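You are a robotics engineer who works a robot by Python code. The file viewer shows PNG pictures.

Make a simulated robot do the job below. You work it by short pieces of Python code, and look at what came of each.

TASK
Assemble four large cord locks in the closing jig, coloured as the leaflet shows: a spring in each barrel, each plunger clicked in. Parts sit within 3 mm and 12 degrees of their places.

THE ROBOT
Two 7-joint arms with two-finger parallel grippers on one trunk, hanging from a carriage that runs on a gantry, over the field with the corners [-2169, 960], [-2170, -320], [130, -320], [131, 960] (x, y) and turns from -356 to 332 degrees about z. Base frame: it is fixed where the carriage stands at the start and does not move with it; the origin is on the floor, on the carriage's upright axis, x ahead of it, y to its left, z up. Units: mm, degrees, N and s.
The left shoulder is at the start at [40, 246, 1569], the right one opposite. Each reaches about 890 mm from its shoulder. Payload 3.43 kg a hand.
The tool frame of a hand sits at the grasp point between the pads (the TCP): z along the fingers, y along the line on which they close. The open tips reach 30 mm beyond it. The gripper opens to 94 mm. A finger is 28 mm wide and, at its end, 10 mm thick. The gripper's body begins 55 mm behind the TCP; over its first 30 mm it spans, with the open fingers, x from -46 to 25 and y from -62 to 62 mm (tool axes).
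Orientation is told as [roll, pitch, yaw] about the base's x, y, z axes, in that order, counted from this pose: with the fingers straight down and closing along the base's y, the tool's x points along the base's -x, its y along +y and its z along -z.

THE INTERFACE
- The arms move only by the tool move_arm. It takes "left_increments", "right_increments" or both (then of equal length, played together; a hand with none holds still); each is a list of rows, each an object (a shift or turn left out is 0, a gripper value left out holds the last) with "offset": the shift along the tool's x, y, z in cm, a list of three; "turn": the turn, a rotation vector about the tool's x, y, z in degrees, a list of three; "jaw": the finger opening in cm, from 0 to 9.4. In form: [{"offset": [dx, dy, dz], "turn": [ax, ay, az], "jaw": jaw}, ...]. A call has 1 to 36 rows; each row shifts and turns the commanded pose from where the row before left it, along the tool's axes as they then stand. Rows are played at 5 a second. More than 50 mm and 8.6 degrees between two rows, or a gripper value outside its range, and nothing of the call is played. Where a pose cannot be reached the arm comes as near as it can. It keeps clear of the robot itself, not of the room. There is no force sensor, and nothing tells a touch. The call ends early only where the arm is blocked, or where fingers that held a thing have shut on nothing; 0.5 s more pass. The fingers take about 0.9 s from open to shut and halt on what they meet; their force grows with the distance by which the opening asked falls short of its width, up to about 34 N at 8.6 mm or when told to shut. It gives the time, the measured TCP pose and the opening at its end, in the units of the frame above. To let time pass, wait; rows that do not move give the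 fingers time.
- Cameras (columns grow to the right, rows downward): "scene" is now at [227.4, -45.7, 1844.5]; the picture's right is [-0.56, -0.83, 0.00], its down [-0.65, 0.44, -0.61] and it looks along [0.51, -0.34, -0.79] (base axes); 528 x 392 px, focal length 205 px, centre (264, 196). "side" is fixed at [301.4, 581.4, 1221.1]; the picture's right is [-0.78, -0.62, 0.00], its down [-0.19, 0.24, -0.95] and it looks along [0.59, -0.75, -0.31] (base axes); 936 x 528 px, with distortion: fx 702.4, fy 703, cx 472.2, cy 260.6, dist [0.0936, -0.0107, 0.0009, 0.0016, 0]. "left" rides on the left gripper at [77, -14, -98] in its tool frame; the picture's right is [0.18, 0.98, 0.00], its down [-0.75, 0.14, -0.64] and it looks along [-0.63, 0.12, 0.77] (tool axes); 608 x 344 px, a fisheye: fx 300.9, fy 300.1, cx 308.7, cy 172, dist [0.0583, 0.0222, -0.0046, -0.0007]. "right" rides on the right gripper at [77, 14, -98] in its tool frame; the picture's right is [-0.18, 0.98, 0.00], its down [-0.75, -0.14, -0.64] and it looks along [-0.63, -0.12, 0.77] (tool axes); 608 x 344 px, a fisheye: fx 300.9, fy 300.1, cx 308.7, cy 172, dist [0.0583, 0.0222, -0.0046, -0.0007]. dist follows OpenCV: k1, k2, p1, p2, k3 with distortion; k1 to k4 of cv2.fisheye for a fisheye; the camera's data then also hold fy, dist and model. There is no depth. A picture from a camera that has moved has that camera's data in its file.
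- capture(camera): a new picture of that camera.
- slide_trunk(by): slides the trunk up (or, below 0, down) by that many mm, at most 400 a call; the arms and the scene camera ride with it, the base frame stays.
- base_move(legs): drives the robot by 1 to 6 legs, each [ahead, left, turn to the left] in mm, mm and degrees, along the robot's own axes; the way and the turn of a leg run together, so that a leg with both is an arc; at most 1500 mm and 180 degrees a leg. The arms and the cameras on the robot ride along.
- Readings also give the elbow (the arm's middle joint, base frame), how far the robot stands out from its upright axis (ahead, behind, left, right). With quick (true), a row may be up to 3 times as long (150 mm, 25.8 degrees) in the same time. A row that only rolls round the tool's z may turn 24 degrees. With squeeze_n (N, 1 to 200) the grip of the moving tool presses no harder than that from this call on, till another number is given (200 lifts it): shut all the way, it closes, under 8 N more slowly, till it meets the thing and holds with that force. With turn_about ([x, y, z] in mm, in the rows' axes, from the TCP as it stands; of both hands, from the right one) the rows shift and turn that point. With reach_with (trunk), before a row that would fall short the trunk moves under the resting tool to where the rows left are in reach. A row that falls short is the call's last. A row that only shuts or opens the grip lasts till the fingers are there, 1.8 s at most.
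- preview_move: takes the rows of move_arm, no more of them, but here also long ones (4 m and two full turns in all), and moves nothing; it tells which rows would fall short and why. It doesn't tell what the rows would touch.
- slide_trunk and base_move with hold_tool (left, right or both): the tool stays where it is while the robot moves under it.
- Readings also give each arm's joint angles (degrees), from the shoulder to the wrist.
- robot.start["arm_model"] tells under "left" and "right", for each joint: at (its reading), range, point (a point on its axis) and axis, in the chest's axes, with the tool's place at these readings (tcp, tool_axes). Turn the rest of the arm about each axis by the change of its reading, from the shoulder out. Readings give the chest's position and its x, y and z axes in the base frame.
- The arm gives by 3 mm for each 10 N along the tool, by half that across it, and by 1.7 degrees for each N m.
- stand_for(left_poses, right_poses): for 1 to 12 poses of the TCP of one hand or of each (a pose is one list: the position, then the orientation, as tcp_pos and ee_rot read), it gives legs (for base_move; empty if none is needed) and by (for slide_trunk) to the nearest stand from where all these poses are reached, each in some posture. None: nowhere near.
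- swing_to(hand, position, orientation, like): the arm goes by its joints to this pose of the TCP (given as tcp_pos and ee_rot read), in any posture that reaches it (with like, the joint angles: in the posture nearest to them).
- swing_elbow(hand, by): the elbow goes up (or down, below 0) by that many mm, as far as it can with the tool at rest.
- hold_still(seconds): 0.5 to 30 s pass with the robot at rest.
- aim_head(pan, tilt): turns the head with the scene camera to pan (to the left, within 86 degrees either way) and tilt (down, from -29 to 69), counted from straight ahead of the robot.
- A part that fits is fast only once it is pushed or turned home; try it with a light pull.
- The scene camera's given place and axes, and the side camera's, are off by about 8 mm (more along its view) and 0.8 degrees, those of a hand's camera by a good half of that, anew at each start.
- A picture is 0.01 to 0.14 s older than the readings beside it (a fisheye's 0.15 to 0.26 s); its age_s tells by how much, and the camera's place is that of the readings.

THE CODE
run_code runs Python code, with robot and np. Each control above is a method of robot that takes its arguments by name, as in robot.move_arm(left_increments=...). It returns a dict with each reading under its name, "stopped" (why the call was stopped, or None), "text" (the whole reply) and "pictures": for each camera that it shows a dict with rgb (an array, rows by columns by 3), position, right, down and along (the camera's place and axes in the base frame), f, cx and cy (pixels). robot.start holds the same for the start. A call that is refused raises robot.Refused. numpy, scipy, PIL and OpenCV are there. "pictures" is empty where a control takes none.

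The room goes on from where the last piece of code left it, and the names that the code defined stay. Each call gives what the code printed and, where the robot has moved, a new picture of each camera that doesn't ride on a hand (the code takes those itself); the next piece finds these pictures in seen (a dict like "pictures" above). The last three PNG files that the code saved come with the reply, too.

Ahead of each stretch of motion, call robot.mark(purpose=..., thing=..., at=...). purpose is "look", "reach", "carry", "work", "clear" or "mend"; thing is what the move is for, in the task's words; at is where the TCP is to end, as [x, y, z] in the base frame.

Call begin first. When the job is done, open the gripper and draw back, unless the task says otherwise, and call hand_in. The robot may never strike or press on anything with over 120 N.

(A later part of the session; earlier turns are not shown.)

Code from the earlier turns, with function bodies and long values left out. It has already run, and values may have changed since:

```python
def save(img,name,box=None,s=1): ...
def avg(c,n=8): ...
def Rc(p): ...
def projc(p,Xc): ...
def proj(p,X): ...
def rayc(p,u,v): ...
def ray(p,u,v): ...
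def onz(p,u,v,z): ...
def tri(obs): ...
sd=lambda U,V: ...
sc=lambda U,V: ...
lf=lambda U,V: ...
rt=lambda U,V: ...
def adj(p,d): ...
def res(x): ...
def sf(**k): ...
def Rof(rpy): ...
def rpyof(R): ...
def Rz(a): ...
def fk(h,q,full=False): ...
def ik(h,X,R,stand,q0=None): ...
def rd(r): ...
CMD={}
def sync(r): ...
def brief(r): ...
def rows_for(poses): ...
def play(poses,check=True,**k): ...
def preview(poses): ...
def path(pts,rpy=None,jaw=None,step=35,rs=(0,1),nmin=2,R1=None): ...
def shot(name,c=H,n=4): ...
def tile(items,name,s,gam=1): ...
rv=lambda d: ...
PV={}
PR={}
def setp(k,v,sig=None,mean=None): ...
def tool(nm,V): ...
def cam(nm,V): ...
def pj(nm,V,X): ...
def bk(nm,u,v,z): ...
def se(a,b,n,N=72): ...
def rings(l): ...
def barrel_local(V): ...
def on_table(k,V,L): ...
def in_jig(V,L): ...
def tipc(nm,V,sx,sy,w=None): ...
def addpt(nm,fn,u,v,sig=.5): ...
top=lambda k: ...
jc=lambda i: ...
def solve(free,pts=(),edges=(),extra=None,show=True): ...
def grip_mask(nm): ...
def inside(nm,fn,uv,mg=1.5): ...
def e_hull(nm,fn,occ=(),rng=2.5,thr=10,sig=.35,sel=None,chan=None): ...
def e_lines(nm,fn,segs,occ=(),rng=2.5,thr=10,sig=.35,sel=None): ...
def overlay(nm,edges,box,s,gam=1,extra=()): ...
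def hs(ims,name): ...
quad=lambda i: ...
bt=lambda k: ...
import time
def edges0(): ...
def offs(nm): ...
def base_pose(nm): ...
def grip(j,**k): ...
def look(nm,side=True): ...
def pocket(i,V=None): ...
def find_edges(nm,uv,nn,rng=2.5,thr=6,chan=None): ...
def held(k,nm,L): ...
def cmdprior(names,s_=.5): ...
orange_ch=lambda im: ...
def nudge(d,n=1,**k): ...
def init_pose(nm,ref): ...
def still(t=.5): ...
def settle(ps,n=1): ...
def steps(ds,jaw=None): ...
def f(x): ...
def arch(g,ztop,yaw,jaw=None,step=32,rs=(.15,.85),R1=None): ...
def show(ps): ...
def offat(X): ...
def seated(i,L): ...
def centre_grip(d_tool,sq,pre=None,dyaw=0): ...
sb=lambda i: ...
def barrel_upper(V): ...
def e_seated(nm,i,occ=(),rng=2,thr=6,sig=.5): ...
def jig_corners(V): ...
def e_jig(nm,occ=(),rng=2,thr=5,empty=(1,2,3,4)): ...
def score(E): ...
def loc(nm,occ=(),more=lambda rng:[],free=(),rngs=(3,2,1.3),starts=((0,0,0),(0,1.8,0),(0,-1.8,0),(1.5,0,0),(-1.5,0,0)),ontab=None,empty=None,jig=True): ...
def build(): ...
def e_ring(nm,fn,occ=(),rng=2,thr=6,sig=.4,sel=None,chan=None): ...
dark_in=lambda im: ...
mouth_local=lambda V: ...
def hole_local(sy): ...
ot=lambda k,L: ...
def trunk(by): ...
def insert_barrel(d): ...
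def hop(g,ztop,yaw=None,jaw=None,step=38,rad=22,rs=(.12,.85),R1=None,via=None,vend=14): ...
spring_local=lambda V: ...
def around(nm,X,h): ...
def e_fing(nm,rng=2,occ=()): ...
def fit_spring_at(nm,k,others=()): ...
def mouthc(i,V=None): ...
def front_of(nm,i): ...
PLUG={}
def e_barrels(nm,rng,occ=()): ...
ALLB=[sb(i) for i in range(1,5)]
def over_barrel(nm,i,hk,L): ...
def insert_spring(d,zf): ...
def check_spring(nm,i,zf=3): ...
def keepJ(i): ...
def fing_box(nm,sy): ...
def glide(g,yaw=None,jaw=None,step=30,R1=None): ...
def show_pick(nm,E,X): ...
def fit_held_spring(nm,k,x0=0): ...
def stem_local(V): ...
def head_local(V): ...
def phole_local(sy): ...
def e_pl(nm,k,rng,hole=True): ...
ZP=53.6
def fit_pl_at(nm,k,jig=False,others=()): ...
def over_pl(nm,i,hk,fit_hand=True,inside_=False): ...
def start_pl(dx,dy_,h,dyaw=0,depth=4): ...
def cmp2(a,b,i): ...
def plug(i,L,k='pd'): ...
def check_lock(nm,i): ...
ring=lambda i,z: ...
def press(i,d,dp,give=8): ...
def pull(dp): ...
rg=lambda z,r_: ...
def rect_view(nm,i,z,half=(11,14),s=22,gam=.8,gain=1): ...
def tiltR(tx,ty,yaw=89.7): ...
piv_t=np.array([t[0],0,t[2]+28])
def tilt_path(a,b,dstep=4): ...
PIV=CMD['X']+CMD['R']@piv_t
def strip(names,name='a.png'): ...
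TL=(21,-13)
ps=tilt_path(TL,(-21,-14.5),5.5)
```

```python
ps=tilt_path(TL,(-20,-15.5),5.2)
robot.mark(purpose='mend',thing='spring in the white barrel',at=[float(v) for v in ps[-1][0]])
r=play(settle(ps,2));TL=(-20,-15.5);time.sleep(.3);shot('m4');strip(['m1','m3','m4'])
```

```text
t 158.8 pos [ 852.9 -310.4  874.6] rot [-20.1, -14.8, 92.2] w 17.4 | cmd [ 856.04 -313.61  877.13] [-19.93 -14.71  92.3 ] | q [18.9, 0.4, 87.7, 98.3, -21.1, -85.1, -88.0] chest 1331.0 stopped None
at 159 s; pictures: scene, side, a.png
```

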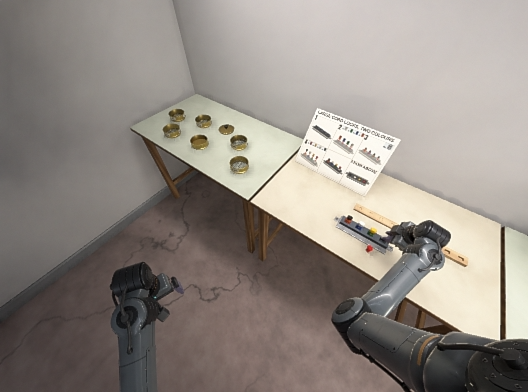

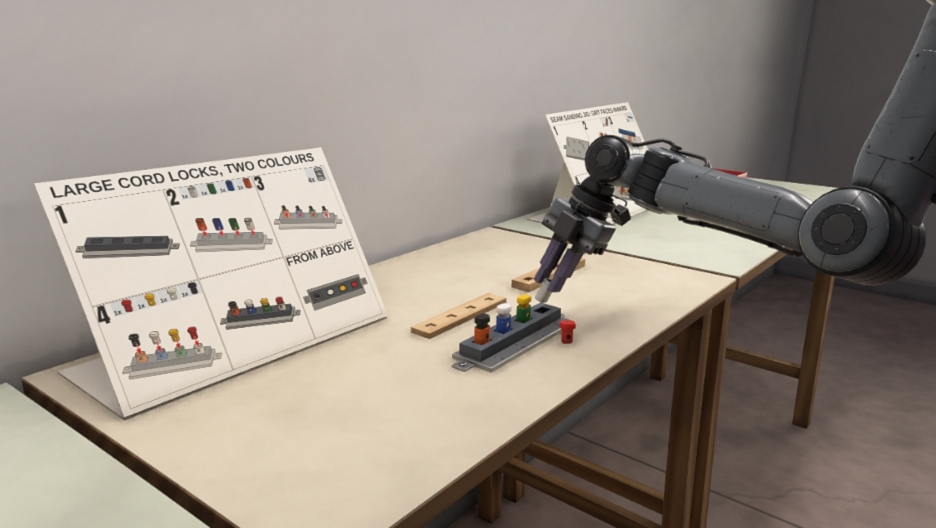

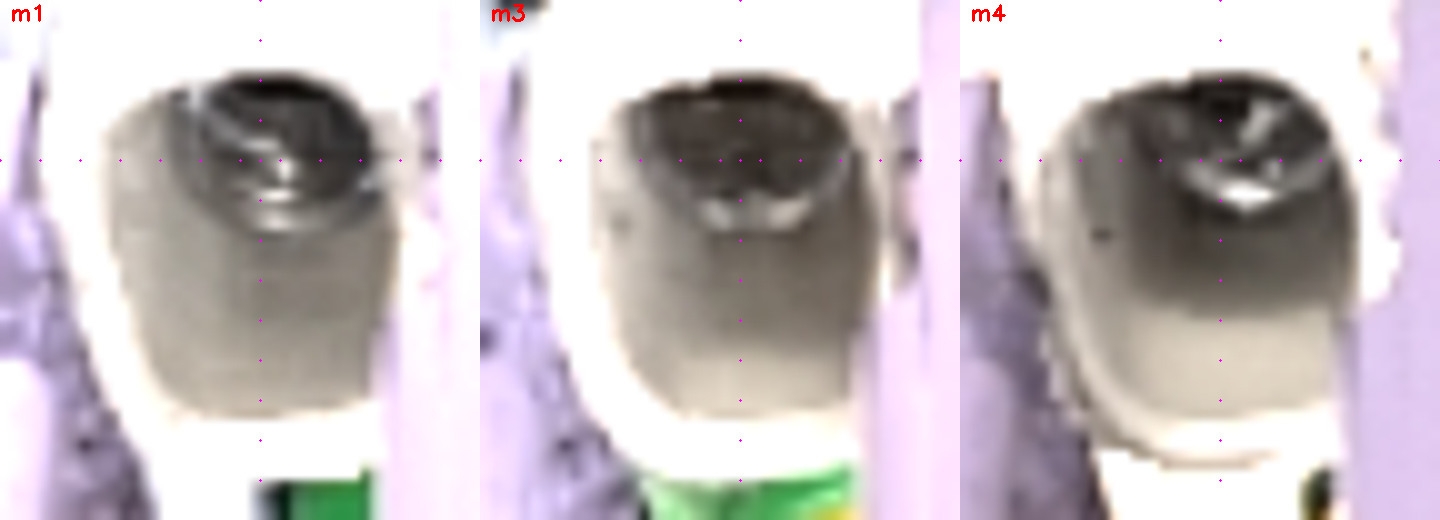

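```python
ps=tilt_path(TL,(0,0),4.5)
n=len(ps);dz=[0]*(n-3)+[-1,-3,-6]
ps=[(X+[0,0,z],R,j) for (X,R,j),z in zip(ps,dz)]
X,R,_=ps[-1]
ps+=[(X+[0,0,-4],R,None),(X+[0,0,-6.3],R,None)]
print(ps[-1][0],rpyof(R))
robot.mark(purpose='mend',thing='white barrel back into pocket 4',at=[872.8,-300.8,850.4])
r=play(settle(ps,3))
nm='m5';look(nm)
setp('hb5',[5.16,0,57.8,0,0,0],[1,.5,.6,.7,1,.7])
hb=held('hb5',nm,barrel_local)
E=loc(nm,[hb,sb(1),sb(2),sb(3)]+list(PLUG.values()),lambda rng:[e_hull(nm,hb,rng=rng,sig=.5)],['hb5'])
d=held('hb5',nm,[0,0,0])(PV)-pocket(4);print(PV['hb5'],d,rpyof(tool(nm,PV)[1]))
sn=nm+'side'
hs([overlay(nm,E,(220,0,400,200),5,.6),overlay(sn,E,around(sn,pocket(4)+[0,0,12],32),11,.7)],'b.png')
strip(['m1','m4','m5'])
```

```text
[ 872.81 -300.83  868.06] [ 0.   0.  89.7]
t 161.0 pos [ 869.7 -297.5  864.9] rot [-0.2, -0.2, 89.9] w 17.4 | cmd [ 872.81 -300.83  868.06] [ 0.   0.  89.7] | q [9.9, 16.0, 65.5, 81.5, -13.5, -100.2, -72.9] chest 1331.0 stopped None
m5 offs [-2.32  2.28 -4.64] [ 0.05 -0.21  0.23] dT [ 0.56 -1.13 -1.22 -0.11  0.01 -0.  ] rms [(117, 0.45), (57, 0.16)]
[ 4.92 -0.22 57.89  0.28 -0.27 -0.04] [-0.12 -0.92  2.15] [-0.21 -0.05 89.93]
at 161 s; pictures: scene, side, b.png, a.png
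```

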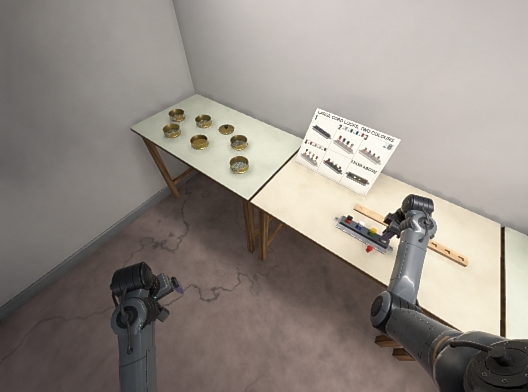

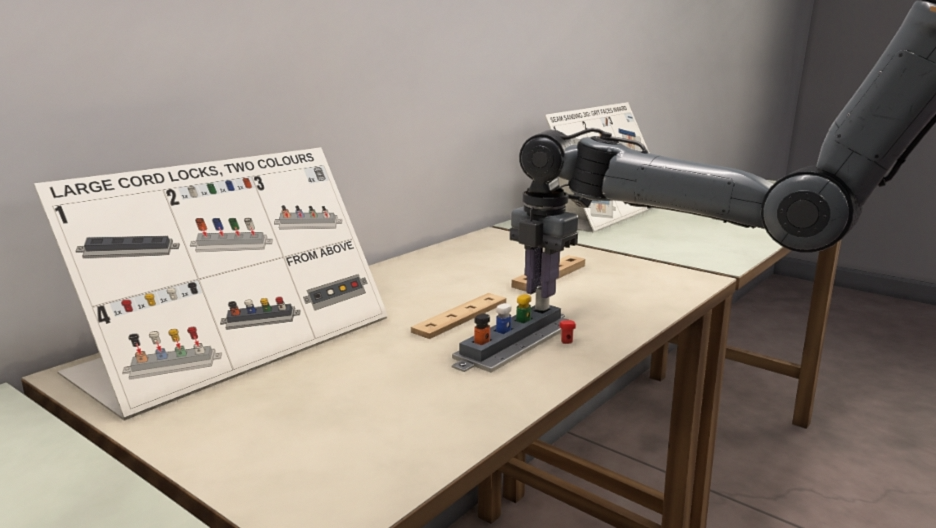

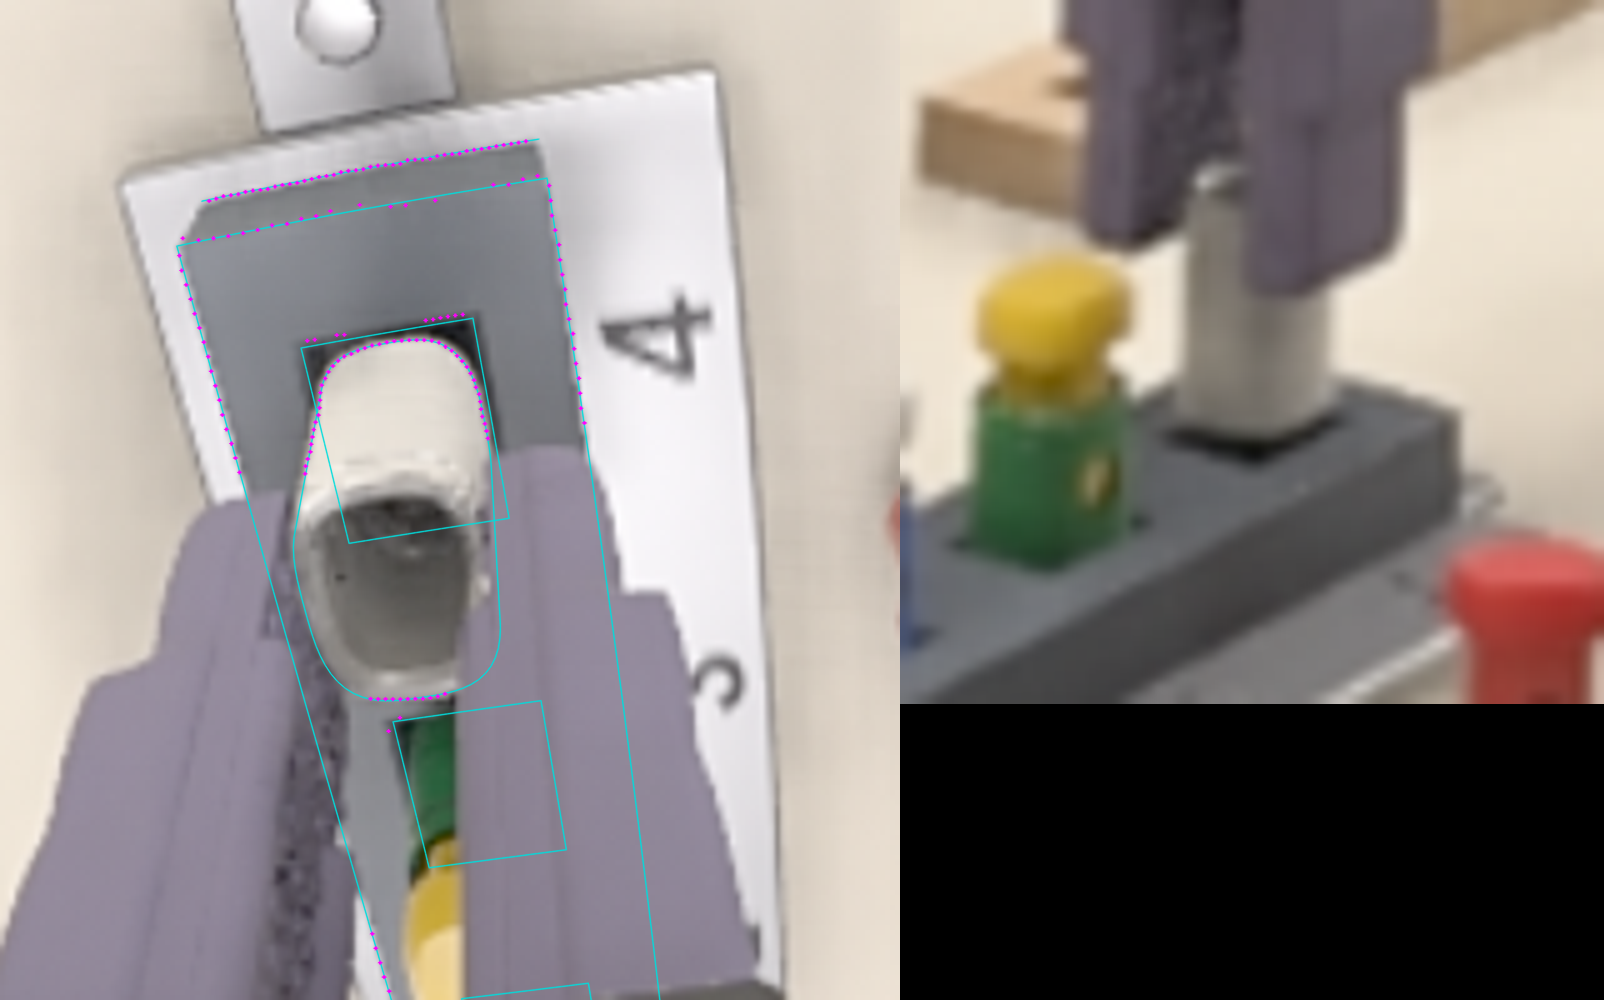

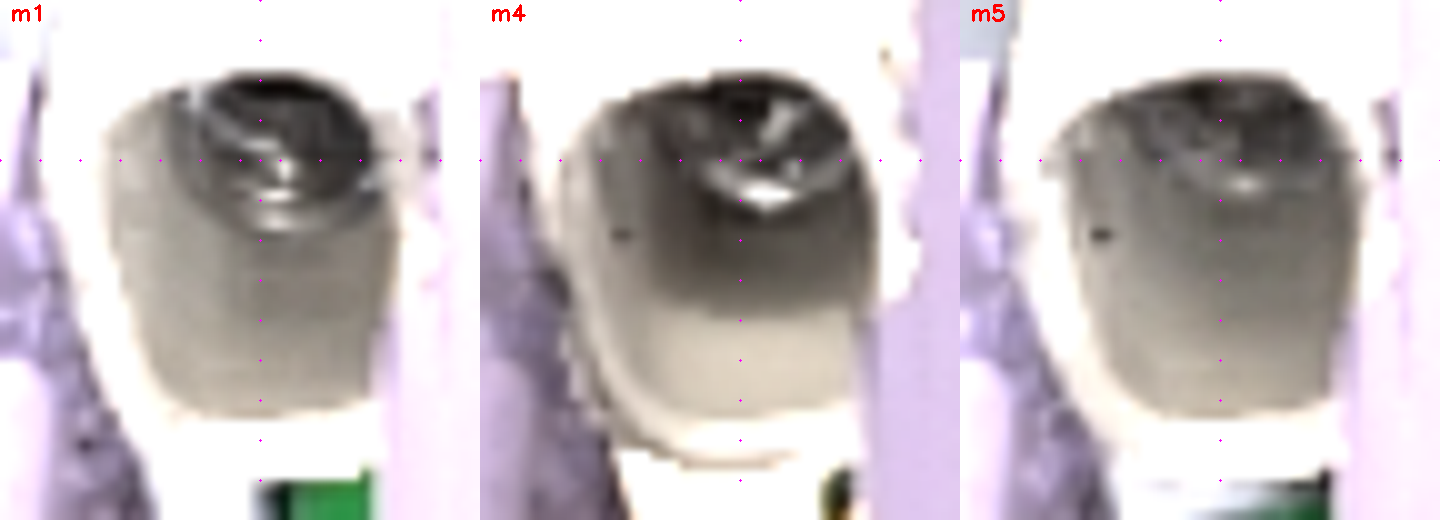

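```python
r=insert_barrel(np.array([-0.1,-0.7,2.5]))
nm='m6';look(nm)
setp('hb5',PV['hb5'],[.5,.3,.6,.5,1,.5])
hb=held('hb5',nm,barrel_local)
PR['J4']=(np.array([0,0,-13.6,0,0,0]),np.array([.4,.4,2,.5,.5,1.2]))
E=loc(nm,ALLB+list(PLUG.values()),lambda rng:e_barrels(nm,rng)+e_fing(nm,rng,list(PLUG.values())),['J4'])
d=held('hb5',nm,[0,0,0])(PV)-pocket(4);print(PV['J4'],d,rpyof(tool(nm,PV)[1]))
sn=nm+'side'
hs([overlay(nm,E,(220,0,400,200),5,.6),overlay(sn,E,around(sn,pocket(4)+[0,0,12],32),11,.7)],'b.png')
strip(['m1','m5','m6'])
```

```text
t 162.7 pos [ 870.8 -297.4  849.7] rot [0.1, -0.2, 89.9] w 17.4 | cmd [ 872.91 -300.13  850.66] [ 0.   0.  89.7] | q [9.6, 16.4, 65.3, 78.9, -13.4, -98.0, -72.7] chest 1331.0 stopped None
m6 offs [-1.42  2.22 -1.82] [0.1  0.12 0.18] dT [ 0.51 -0.71 -0.53 -0.09  0.03 -0.02] rms [(81, 0.39), (13, 0.36), (16, 0.27), (16, 0.19), (6, 0.24)]
[  0.22  -0.35 -17.28   0.3    0.21   0.64] [  0.54  -0.23 -12.43] [ 0.12 -0.1  89.88]
at 163 s; pictures: scene, side, b.png, a.png
```

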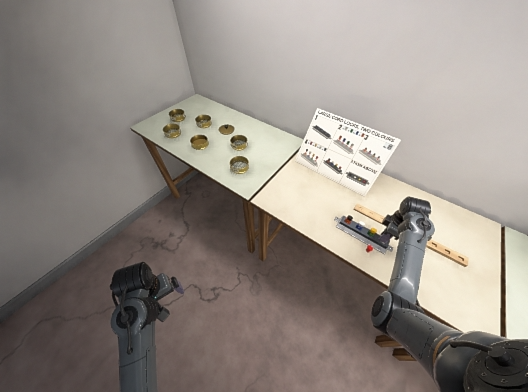

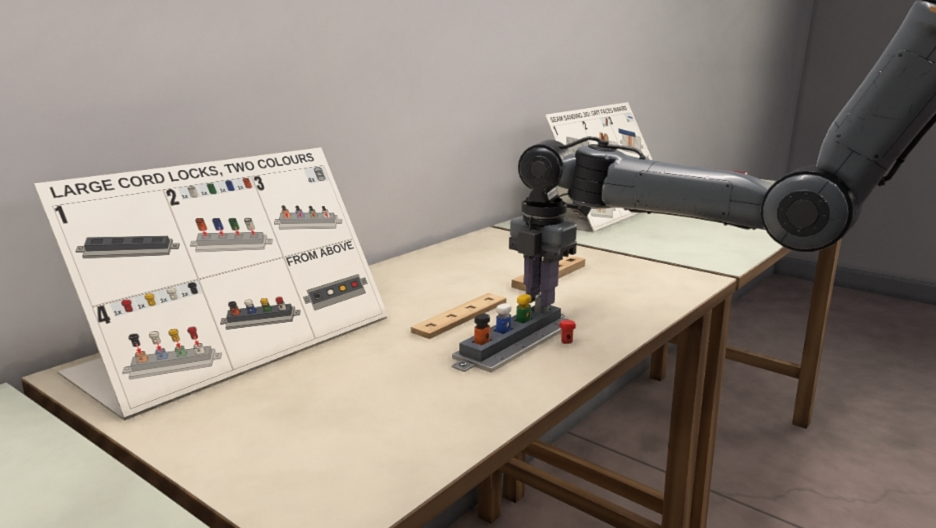

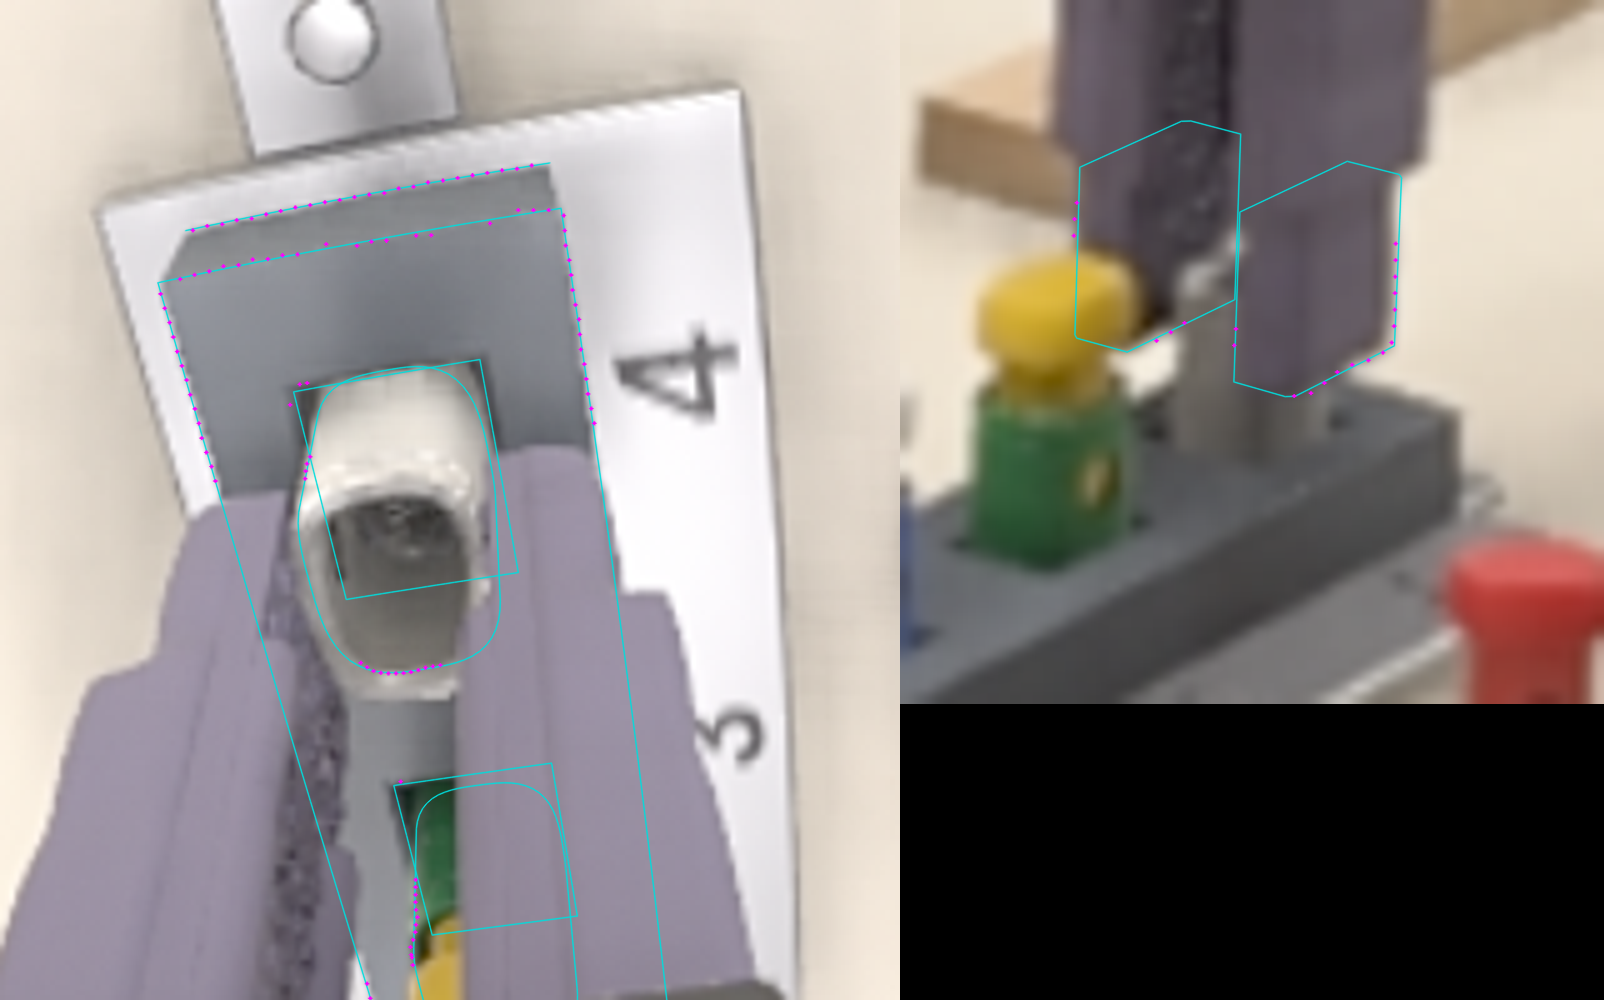

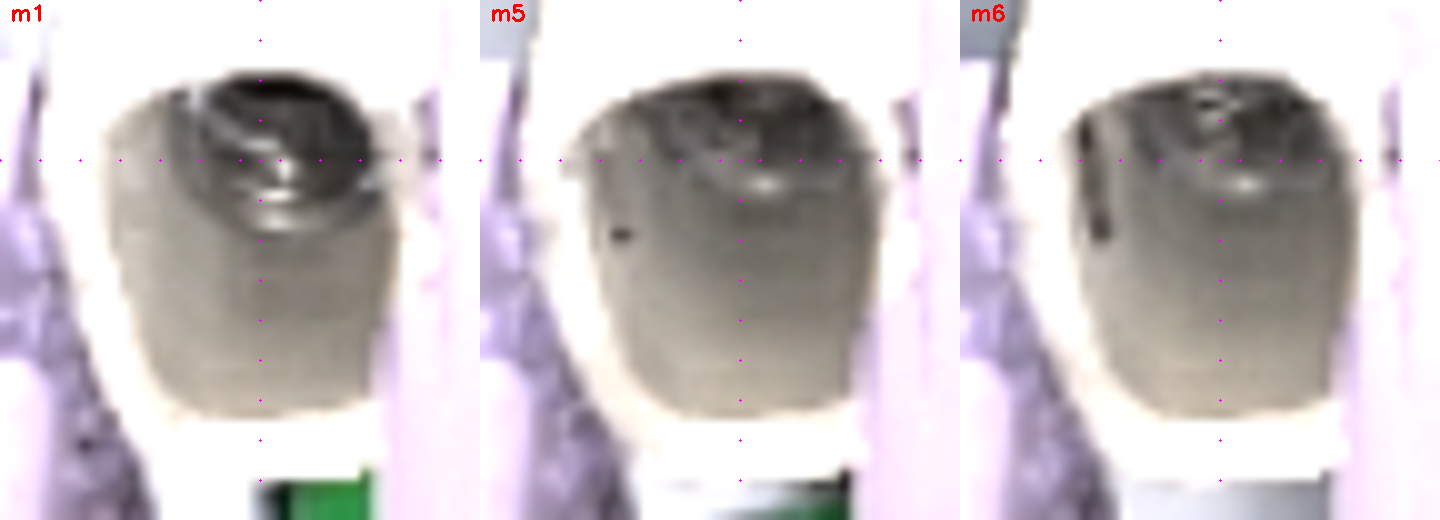

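```python
robot.mark(purpose='clear',thing='white barrel',at=[float(v) for v in CMD['X']+[0,0,1.5]])
r=play(steps([[0,0,1.5],[0,0,0]],jaw=35))
nm='m7';look(nm)
setp('J4',[0,0,-13.4,0,0,0],[.4,.4,1,.4,.4,1.2])
E=loc(nm,ALLB+list(PLUG.values()),lambda rng:e_barrels(nm,min(rng,2))+e_fing(nm,rng,list(PLUG.values())),['J4'])
print(PV['J4'],rpyof(tool(nm,PV)[1]))
sn=nm+'side'
hs([overlay(nm,E,(220,0,400,200),5,.6,extra=[seated(4,mouth_local)(PV)]),overlay(sn,E,around(sn,pocket(4)+[0,0,12],32),11,.7,extra=[seated(4,mouth_local)(PV)])],'b.png')
hs([rect_view(nm,4,16.5)],'a.png')
```

```text
t 163.4 pos [ 870.9 -297.7  849.8] rot [0.1, -0.3, 89.9] w 35.4 | cmd [ 872.91 -300.13  852.16] [ 0.   0.  89.7] | q [9.7, 16.3, 65.3, 78.9, -13.4, -98.0, -72.7] chest 1331.0 stopped None
m7 offs [-1.35  1.83 -3.43] [0.17 0.12 0.21] dT [ 0.48 -0.85 -0.68 -0.08  0.02  0.02] rms [(116, 0.3), (23, 0.44), (65, 0.46), (15, 0.29), (14, 0.37)]
[  0.51   0.25 -14.52  -0.06   0.03  -0.57] [ 0.12 -0.17 89.91]
at 163 s; pictures: scene, side, b.png, a.png
```

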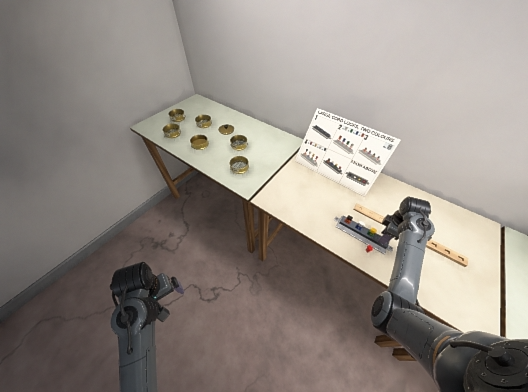

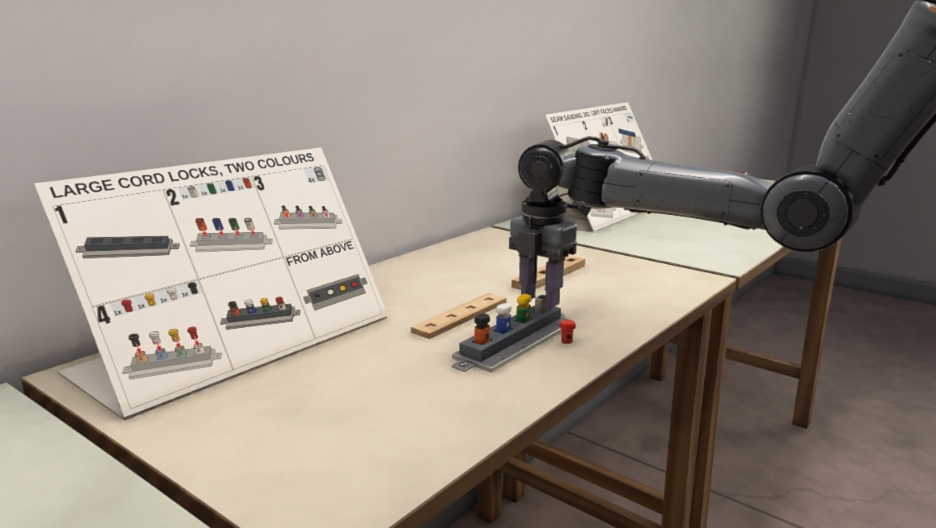

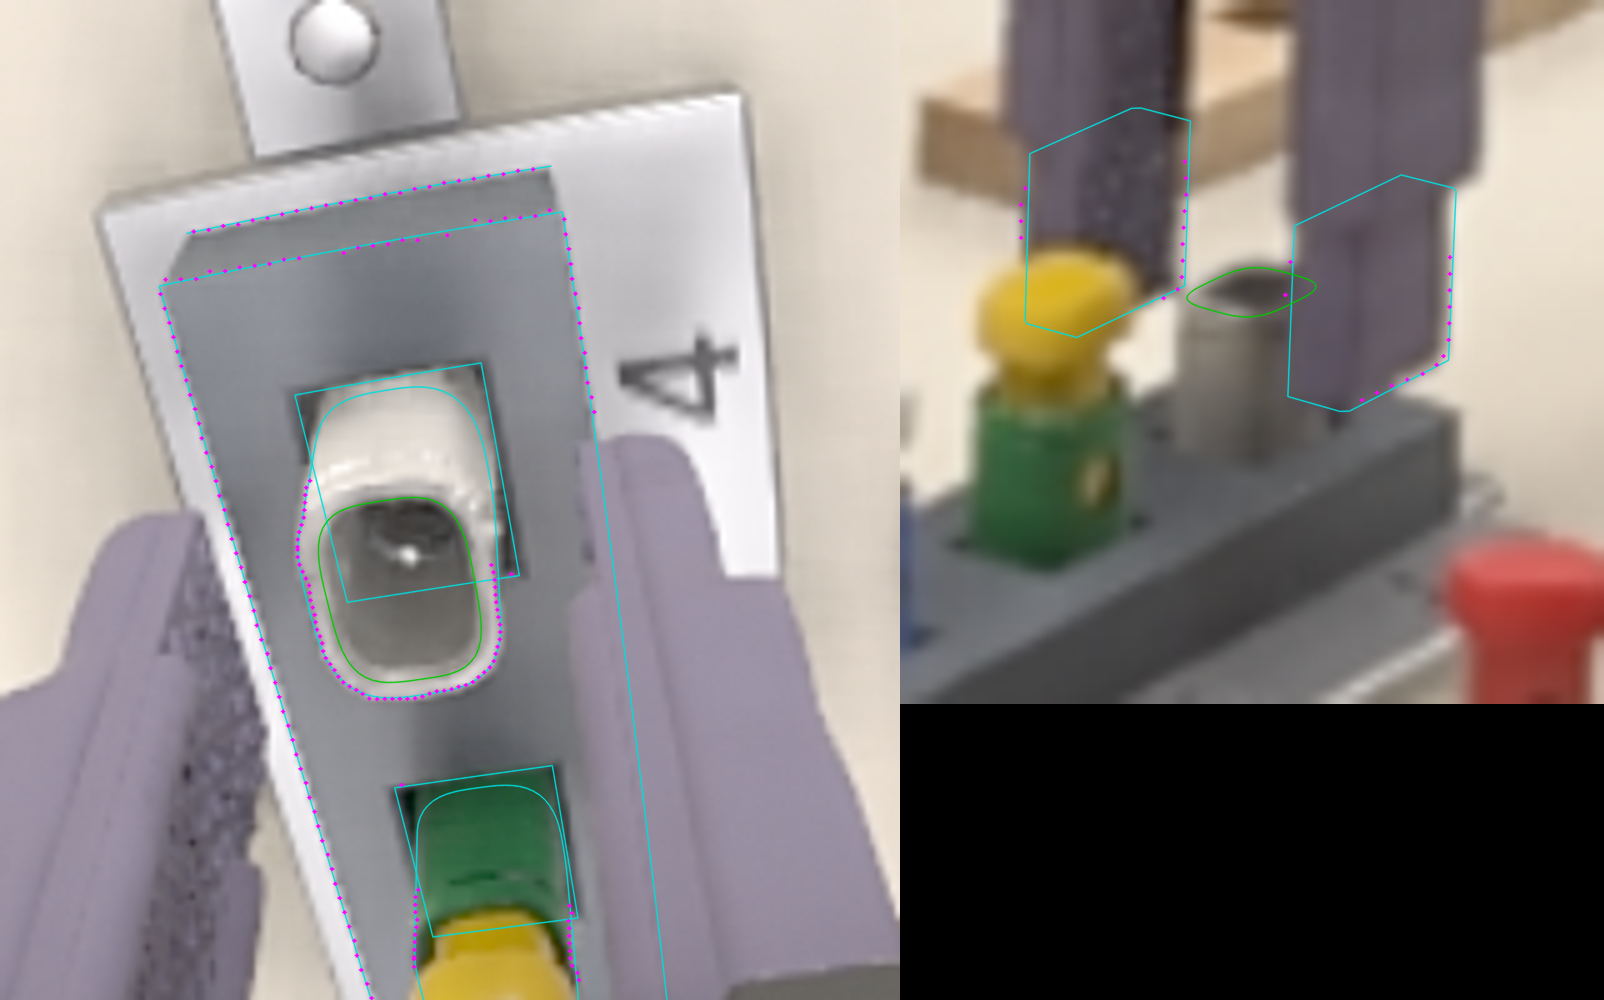

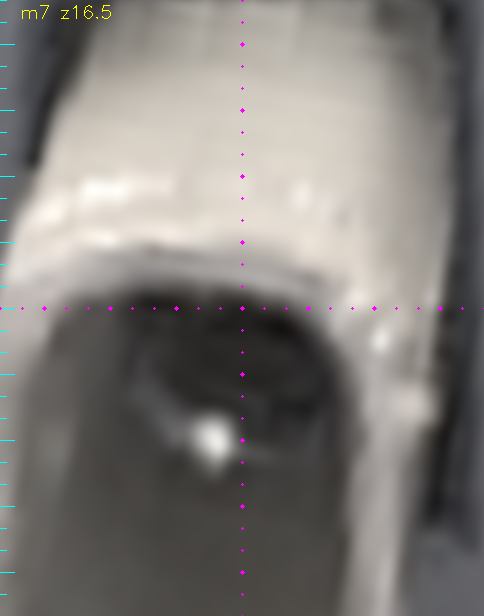

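```python
setp('J4',[0,0,-13.6,0,0,0],[.4,.4,.1,.3,.3,1.2])
E=loc(nm,ALLB+list(PLUG.values()),lambda rng:e_barrels(nm,min(rng,2))+e_fing(nm,rng,list(PLUG.values())),['J4'])
print(PV['J4']);keepJ(4);print(PR['J4'])
G=np.r_[PV['pred'][:2],PV['tab'][0]+ZP];print(G,PV['pred'])
ps=hop(G-[-1.2,2.8,-3.4],880,PV['pred'][2],rad=14,rs=(.25,.8),jaw=35)
for X,R,j in ps: print(X,rpyof(R),j)
preview(ps)
```

```text
m7 offs [-1.36  1.8  -3.37] [0.19 0.12 0.22] dT [ 0.47 -0.88 -0.62 -0.06  0.02  0.03] rms [(116, 0.3), (22, 0.43), (65, 0.49), (15, 0.28), (14, 0.38)]
[  0.37  -0.25 -13.64   0.08  -0.02  -0.91]
(array([  0.37,  -0.25, -13.64,   0.08,  -0.02,  -0.91]), array([0.2, 0.2, 0.2, 0.2, 0.2, 0.8]))
[ 803.45 -270.95  831.63] [ 803.45 -270.95   48.59]
[ 872.91 -300.13  856.9 ] [ 0.   0.  89.7] None
[ 872.91 -300.13  865.94] [ 0.   0.  89.7] None
[ 865.89 -297.42  875.97] [ 0.   0.  88.6] 35
[ 849.89 -291.23  879.64] [ 0.    0.   82.79] None
[ 830.26 -283.65  879.82] [ 0.    0.   75.39] None
[ 813.02 -276.99  876.59] [ 0.    0.   67.31] None
[ 804.65 -273.75  865.24] [ 0.    0.   59.43] None
[ 804.65 -273.75  852.86] [ 0.    0.   52.64] None
[ 804.65 -273.75  843.69] [ 0.    0.   48.59] None
[ 804.65 -273.75  837.75] [ 0.    0.   48.59] None
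[ 804.65 -273.75  835.03] [ 0.    0.   48.59] None
every row is in reach
at 163 s; pictures: scene, side
```

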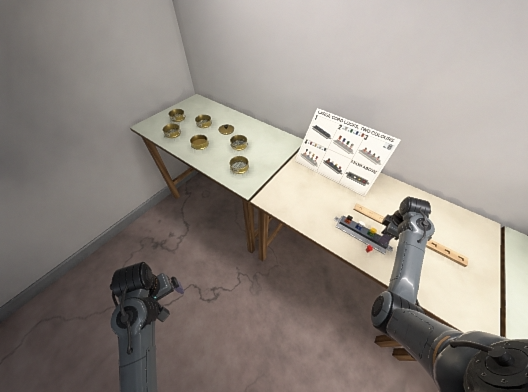

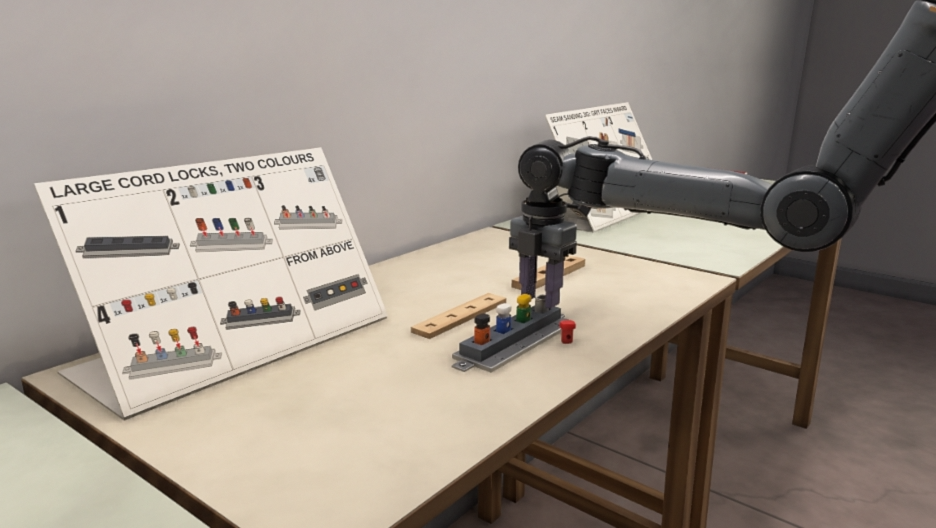

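```python
robot.mark(purpose='reach',thing='red plunger',at=[float(v) for v in G])
ps=hop(G-[-1.2,2.8,-3.4],885,PV['pred'][2],rad=16,rs=(.25,.8))
r=play(settle(ps,2))
nm='p4a';look(nm)
E,t,dy=fit_pl_at(nm,'pred');show_pick(nm,E,G-[0,0,28])
```

```text
t 166.1 pos [ 800.6 -272.   831.5] rot [0.0, 0.0, 49.0] w 35.4 | cmd [ 804.65 -273.75  835.03] [ 0.    0.   48.59] | q [2.9, 6.6, 55.5, 91.5, 8.8, -98.7, -43.1] chest 1330.4 stopped None
p4a offs [-3.54  2.5  -4.1 ] [-0.05  0.04  0.43] dT [-0.02 -0.26 -0.95 -0.02  0.02  0.03] rms [(75, 0.36), (29, 0.46), (20, 0.36), (23, 0.31), (10, 0.42), (14, 0.23), (11, 0.5)]
foot in tool [-2.19 -1.52 52.89] dyaw -0.9926261254128903 [ 803.65 -270.64   48.02]
at 166 s; pictures: scene, side, a.png
```

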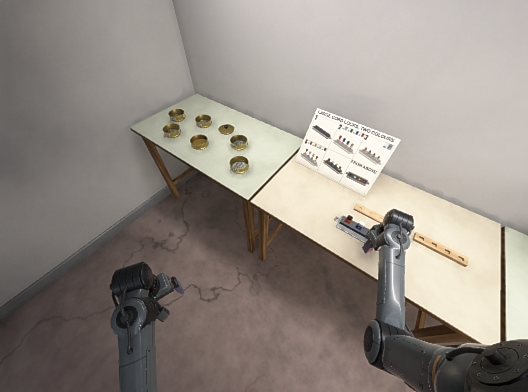

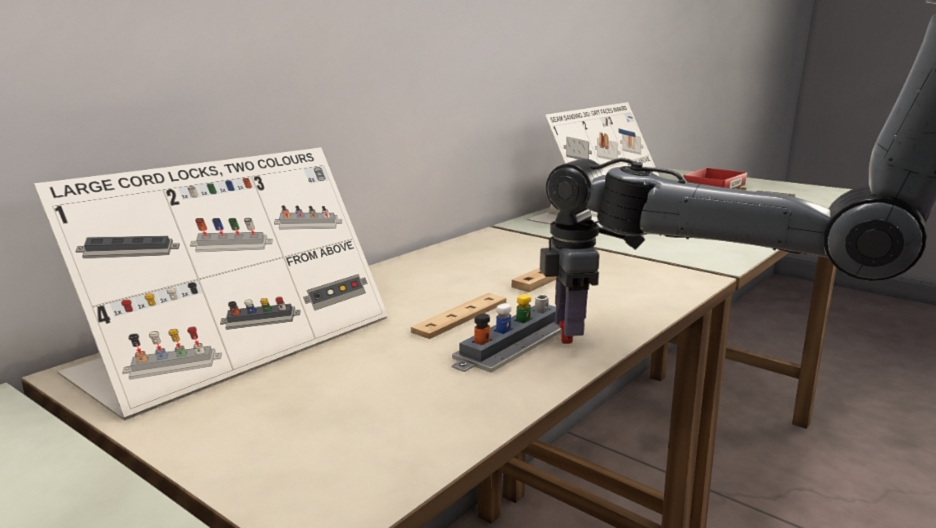

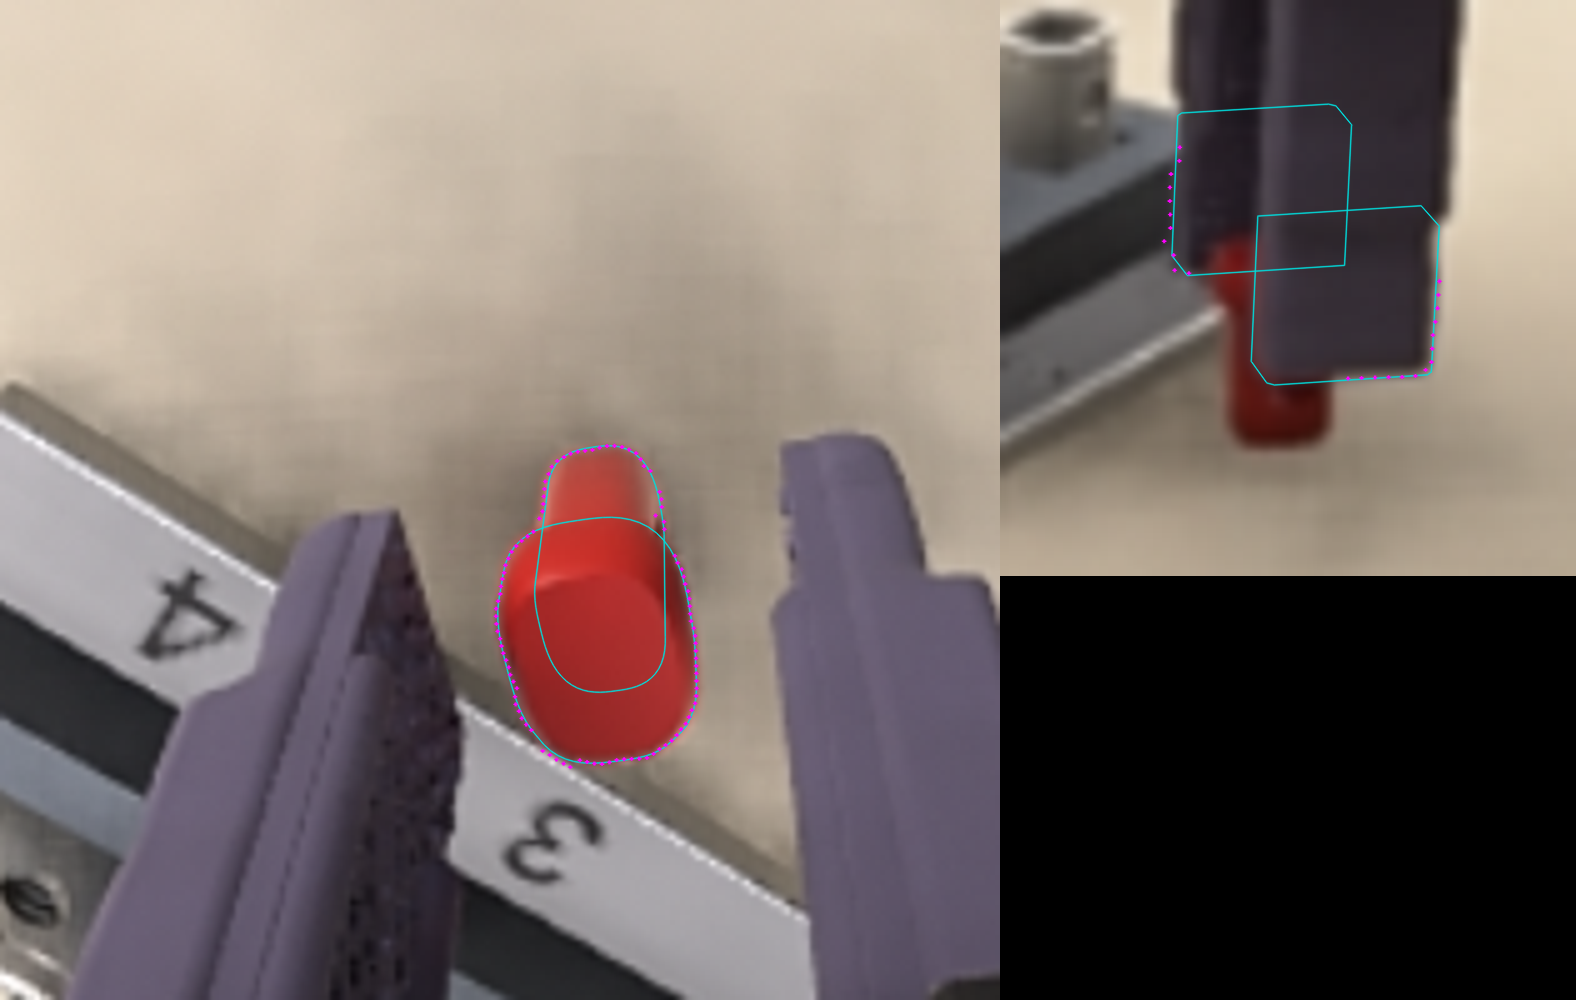

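```python
r=centre_grip([.5*t[0],.8*t[1],t[2]-ZP],200,dyaw=-.5)
nm='p4b';look(nm)
setp('hp4',[-1,0,ZP,0,0,0],[1,.3,.7,.8,1.2,.5])
h,s_=held('hp4',nm,head_local),held('hp4',nm,stem_local)
E=loc(nm,[],lambda rng:[e_hull(nm,h,[s_],rng=rng,sig=.5),e_hull(nm,s_,[h],rng=min(rng,2),sig=.5)]+e_fing(nm,rng,[h,s_]),free=['hp4'],ontab=[],jig=False)
print(PV['hp4']);show_pick(nm,E,G-[0,0,28])
```

```text
t 167.0 pos [ 803.2 -270.6  832.1] rot [0.1, 0.0, 48.5] w 16.9 | cmd [ 806.28 -273.74  835.74] [ 0.    0.   48.09] | q [3.1, 6.9, 55.4, 91.0, 9.0, -98.6, -42.8] chest 1330.4 stopped None
p4b offs [-3.19  3.48 -3.99] [0.03 0.03 0.36] dT [-0.18  0.28 -0.61 -0.01  0.02  0.02] rms [(12, 0.54), (23, 0.41), (12, 0.18), (8, 0.58)]
[-0.7  -0.33 53.54 -1.2   0.21 -0.05]
at 167 s; pictures: scene, side, a.png
```

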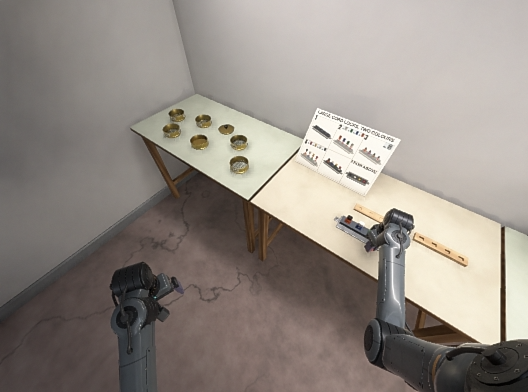

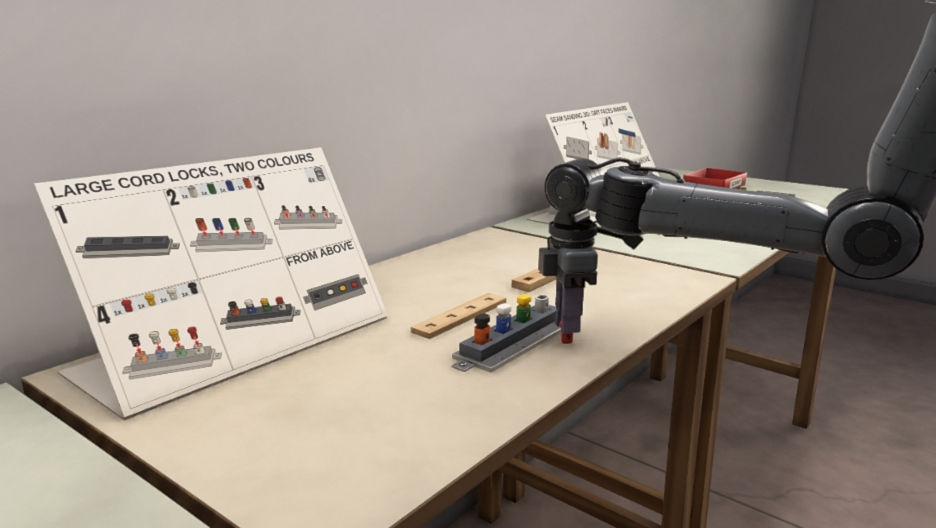

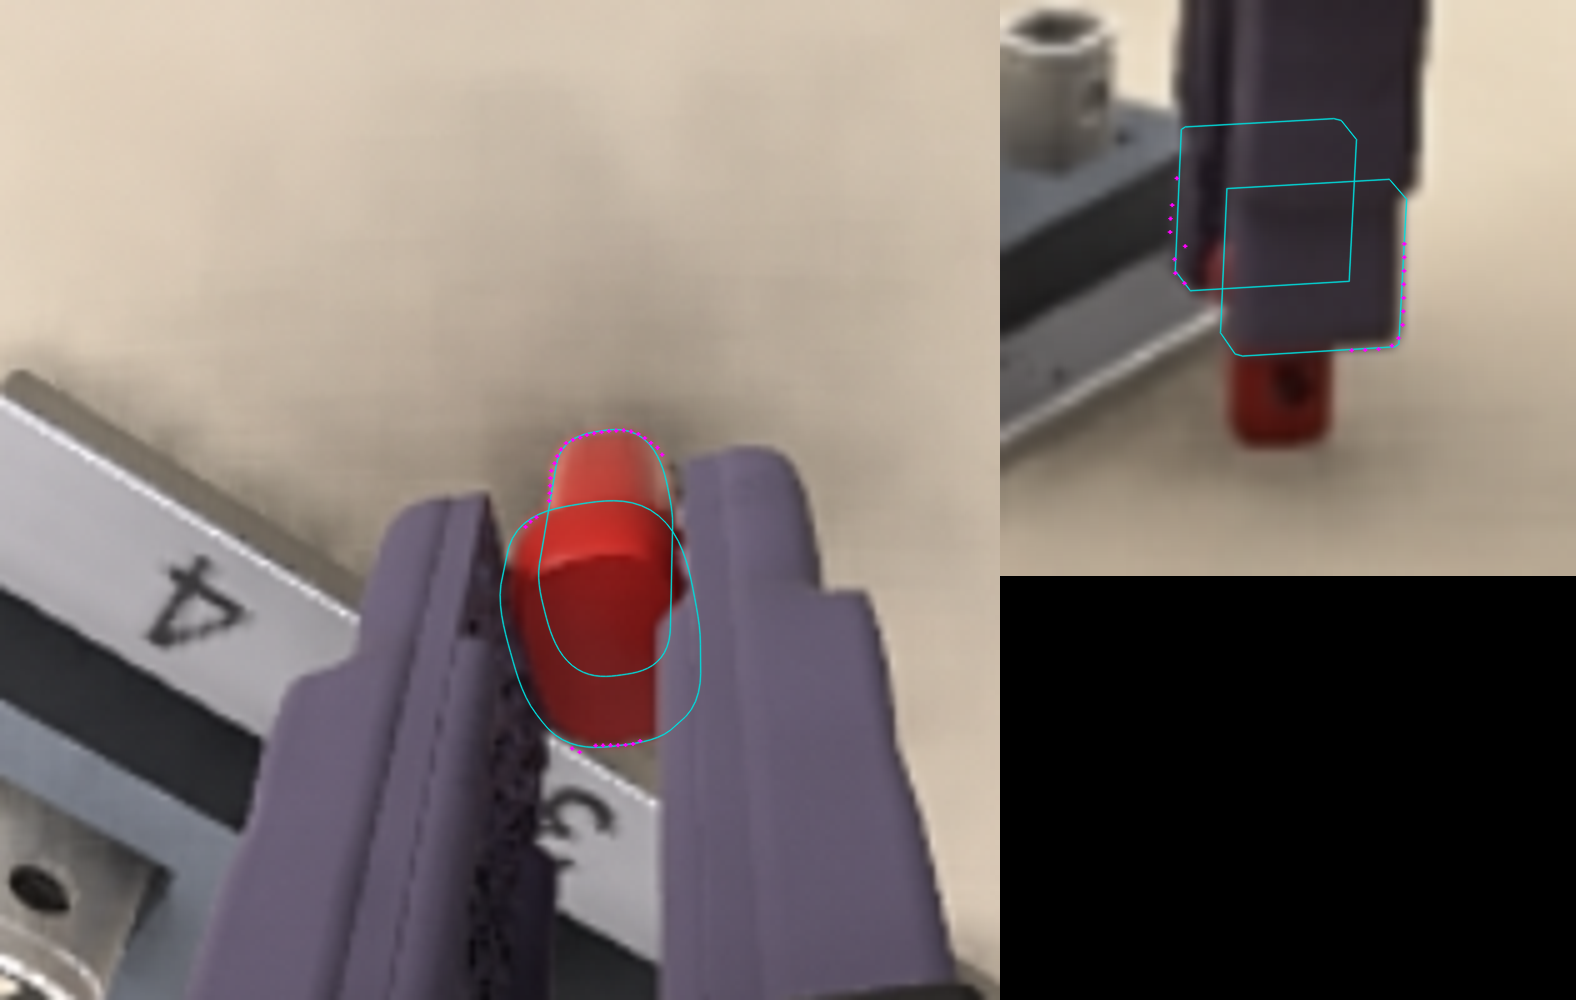

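```python
G=mouthc(4)+[0,-.7,ZP+5]
robot.mark(purpose='carry',thing='red plunger',at=[float(v) for v in G-[0,0,9]])
ps=hop(G-[-2,2.3,-3.6],902,89.5,rad=14,rs=(.15,.82))
r=play(settle(ps,3))
nm='p4c';look(nm)
setp('hp4',[-.7,0,ZP,0,0,0],[.8,.3,.6,.8,1.0,.5])
d=over_pl(nm,4,'hp4')
```

```text
t 169.7 pos [ 872.1 -303.   885.3] rot [-0.2, -0.3, 89.4] w 16.9 | cmd [ 873.4  -305.81  887.76] [ 0.   0.  89.5] | q [10.0, 16.5, 65.2, 84.3, -9.4, -103.4, -76.3] chest 1330.4 stopped None
p4c offs [-1.14  1.97 -3.59] [ 0.04 -0.07 -0.08] dT [ 0.52 -0.23 -0.59 -0.16  0.1   0.02] rms [(132, 0.32), (8, 0.27), (11, 0.2), (13, 0.14), (12, 0.6), (14, 0.09), (16, 0.46), (21, 0.48), (13, 0.17)]
held [-0.87 -0.05 53.75 -0.07 -0.01  0.03] J [  0.45  -0.2  -13.68   0.03  -0.04  -0.78] foot - mouth [ 0.92 -0.2   4.9 ] foot - pocket [ 1.35 -0.43 27.05] rpy [-0.07 -0.04 89.42]
at 170 s; pictures: scene, side, a.png, b.png
```

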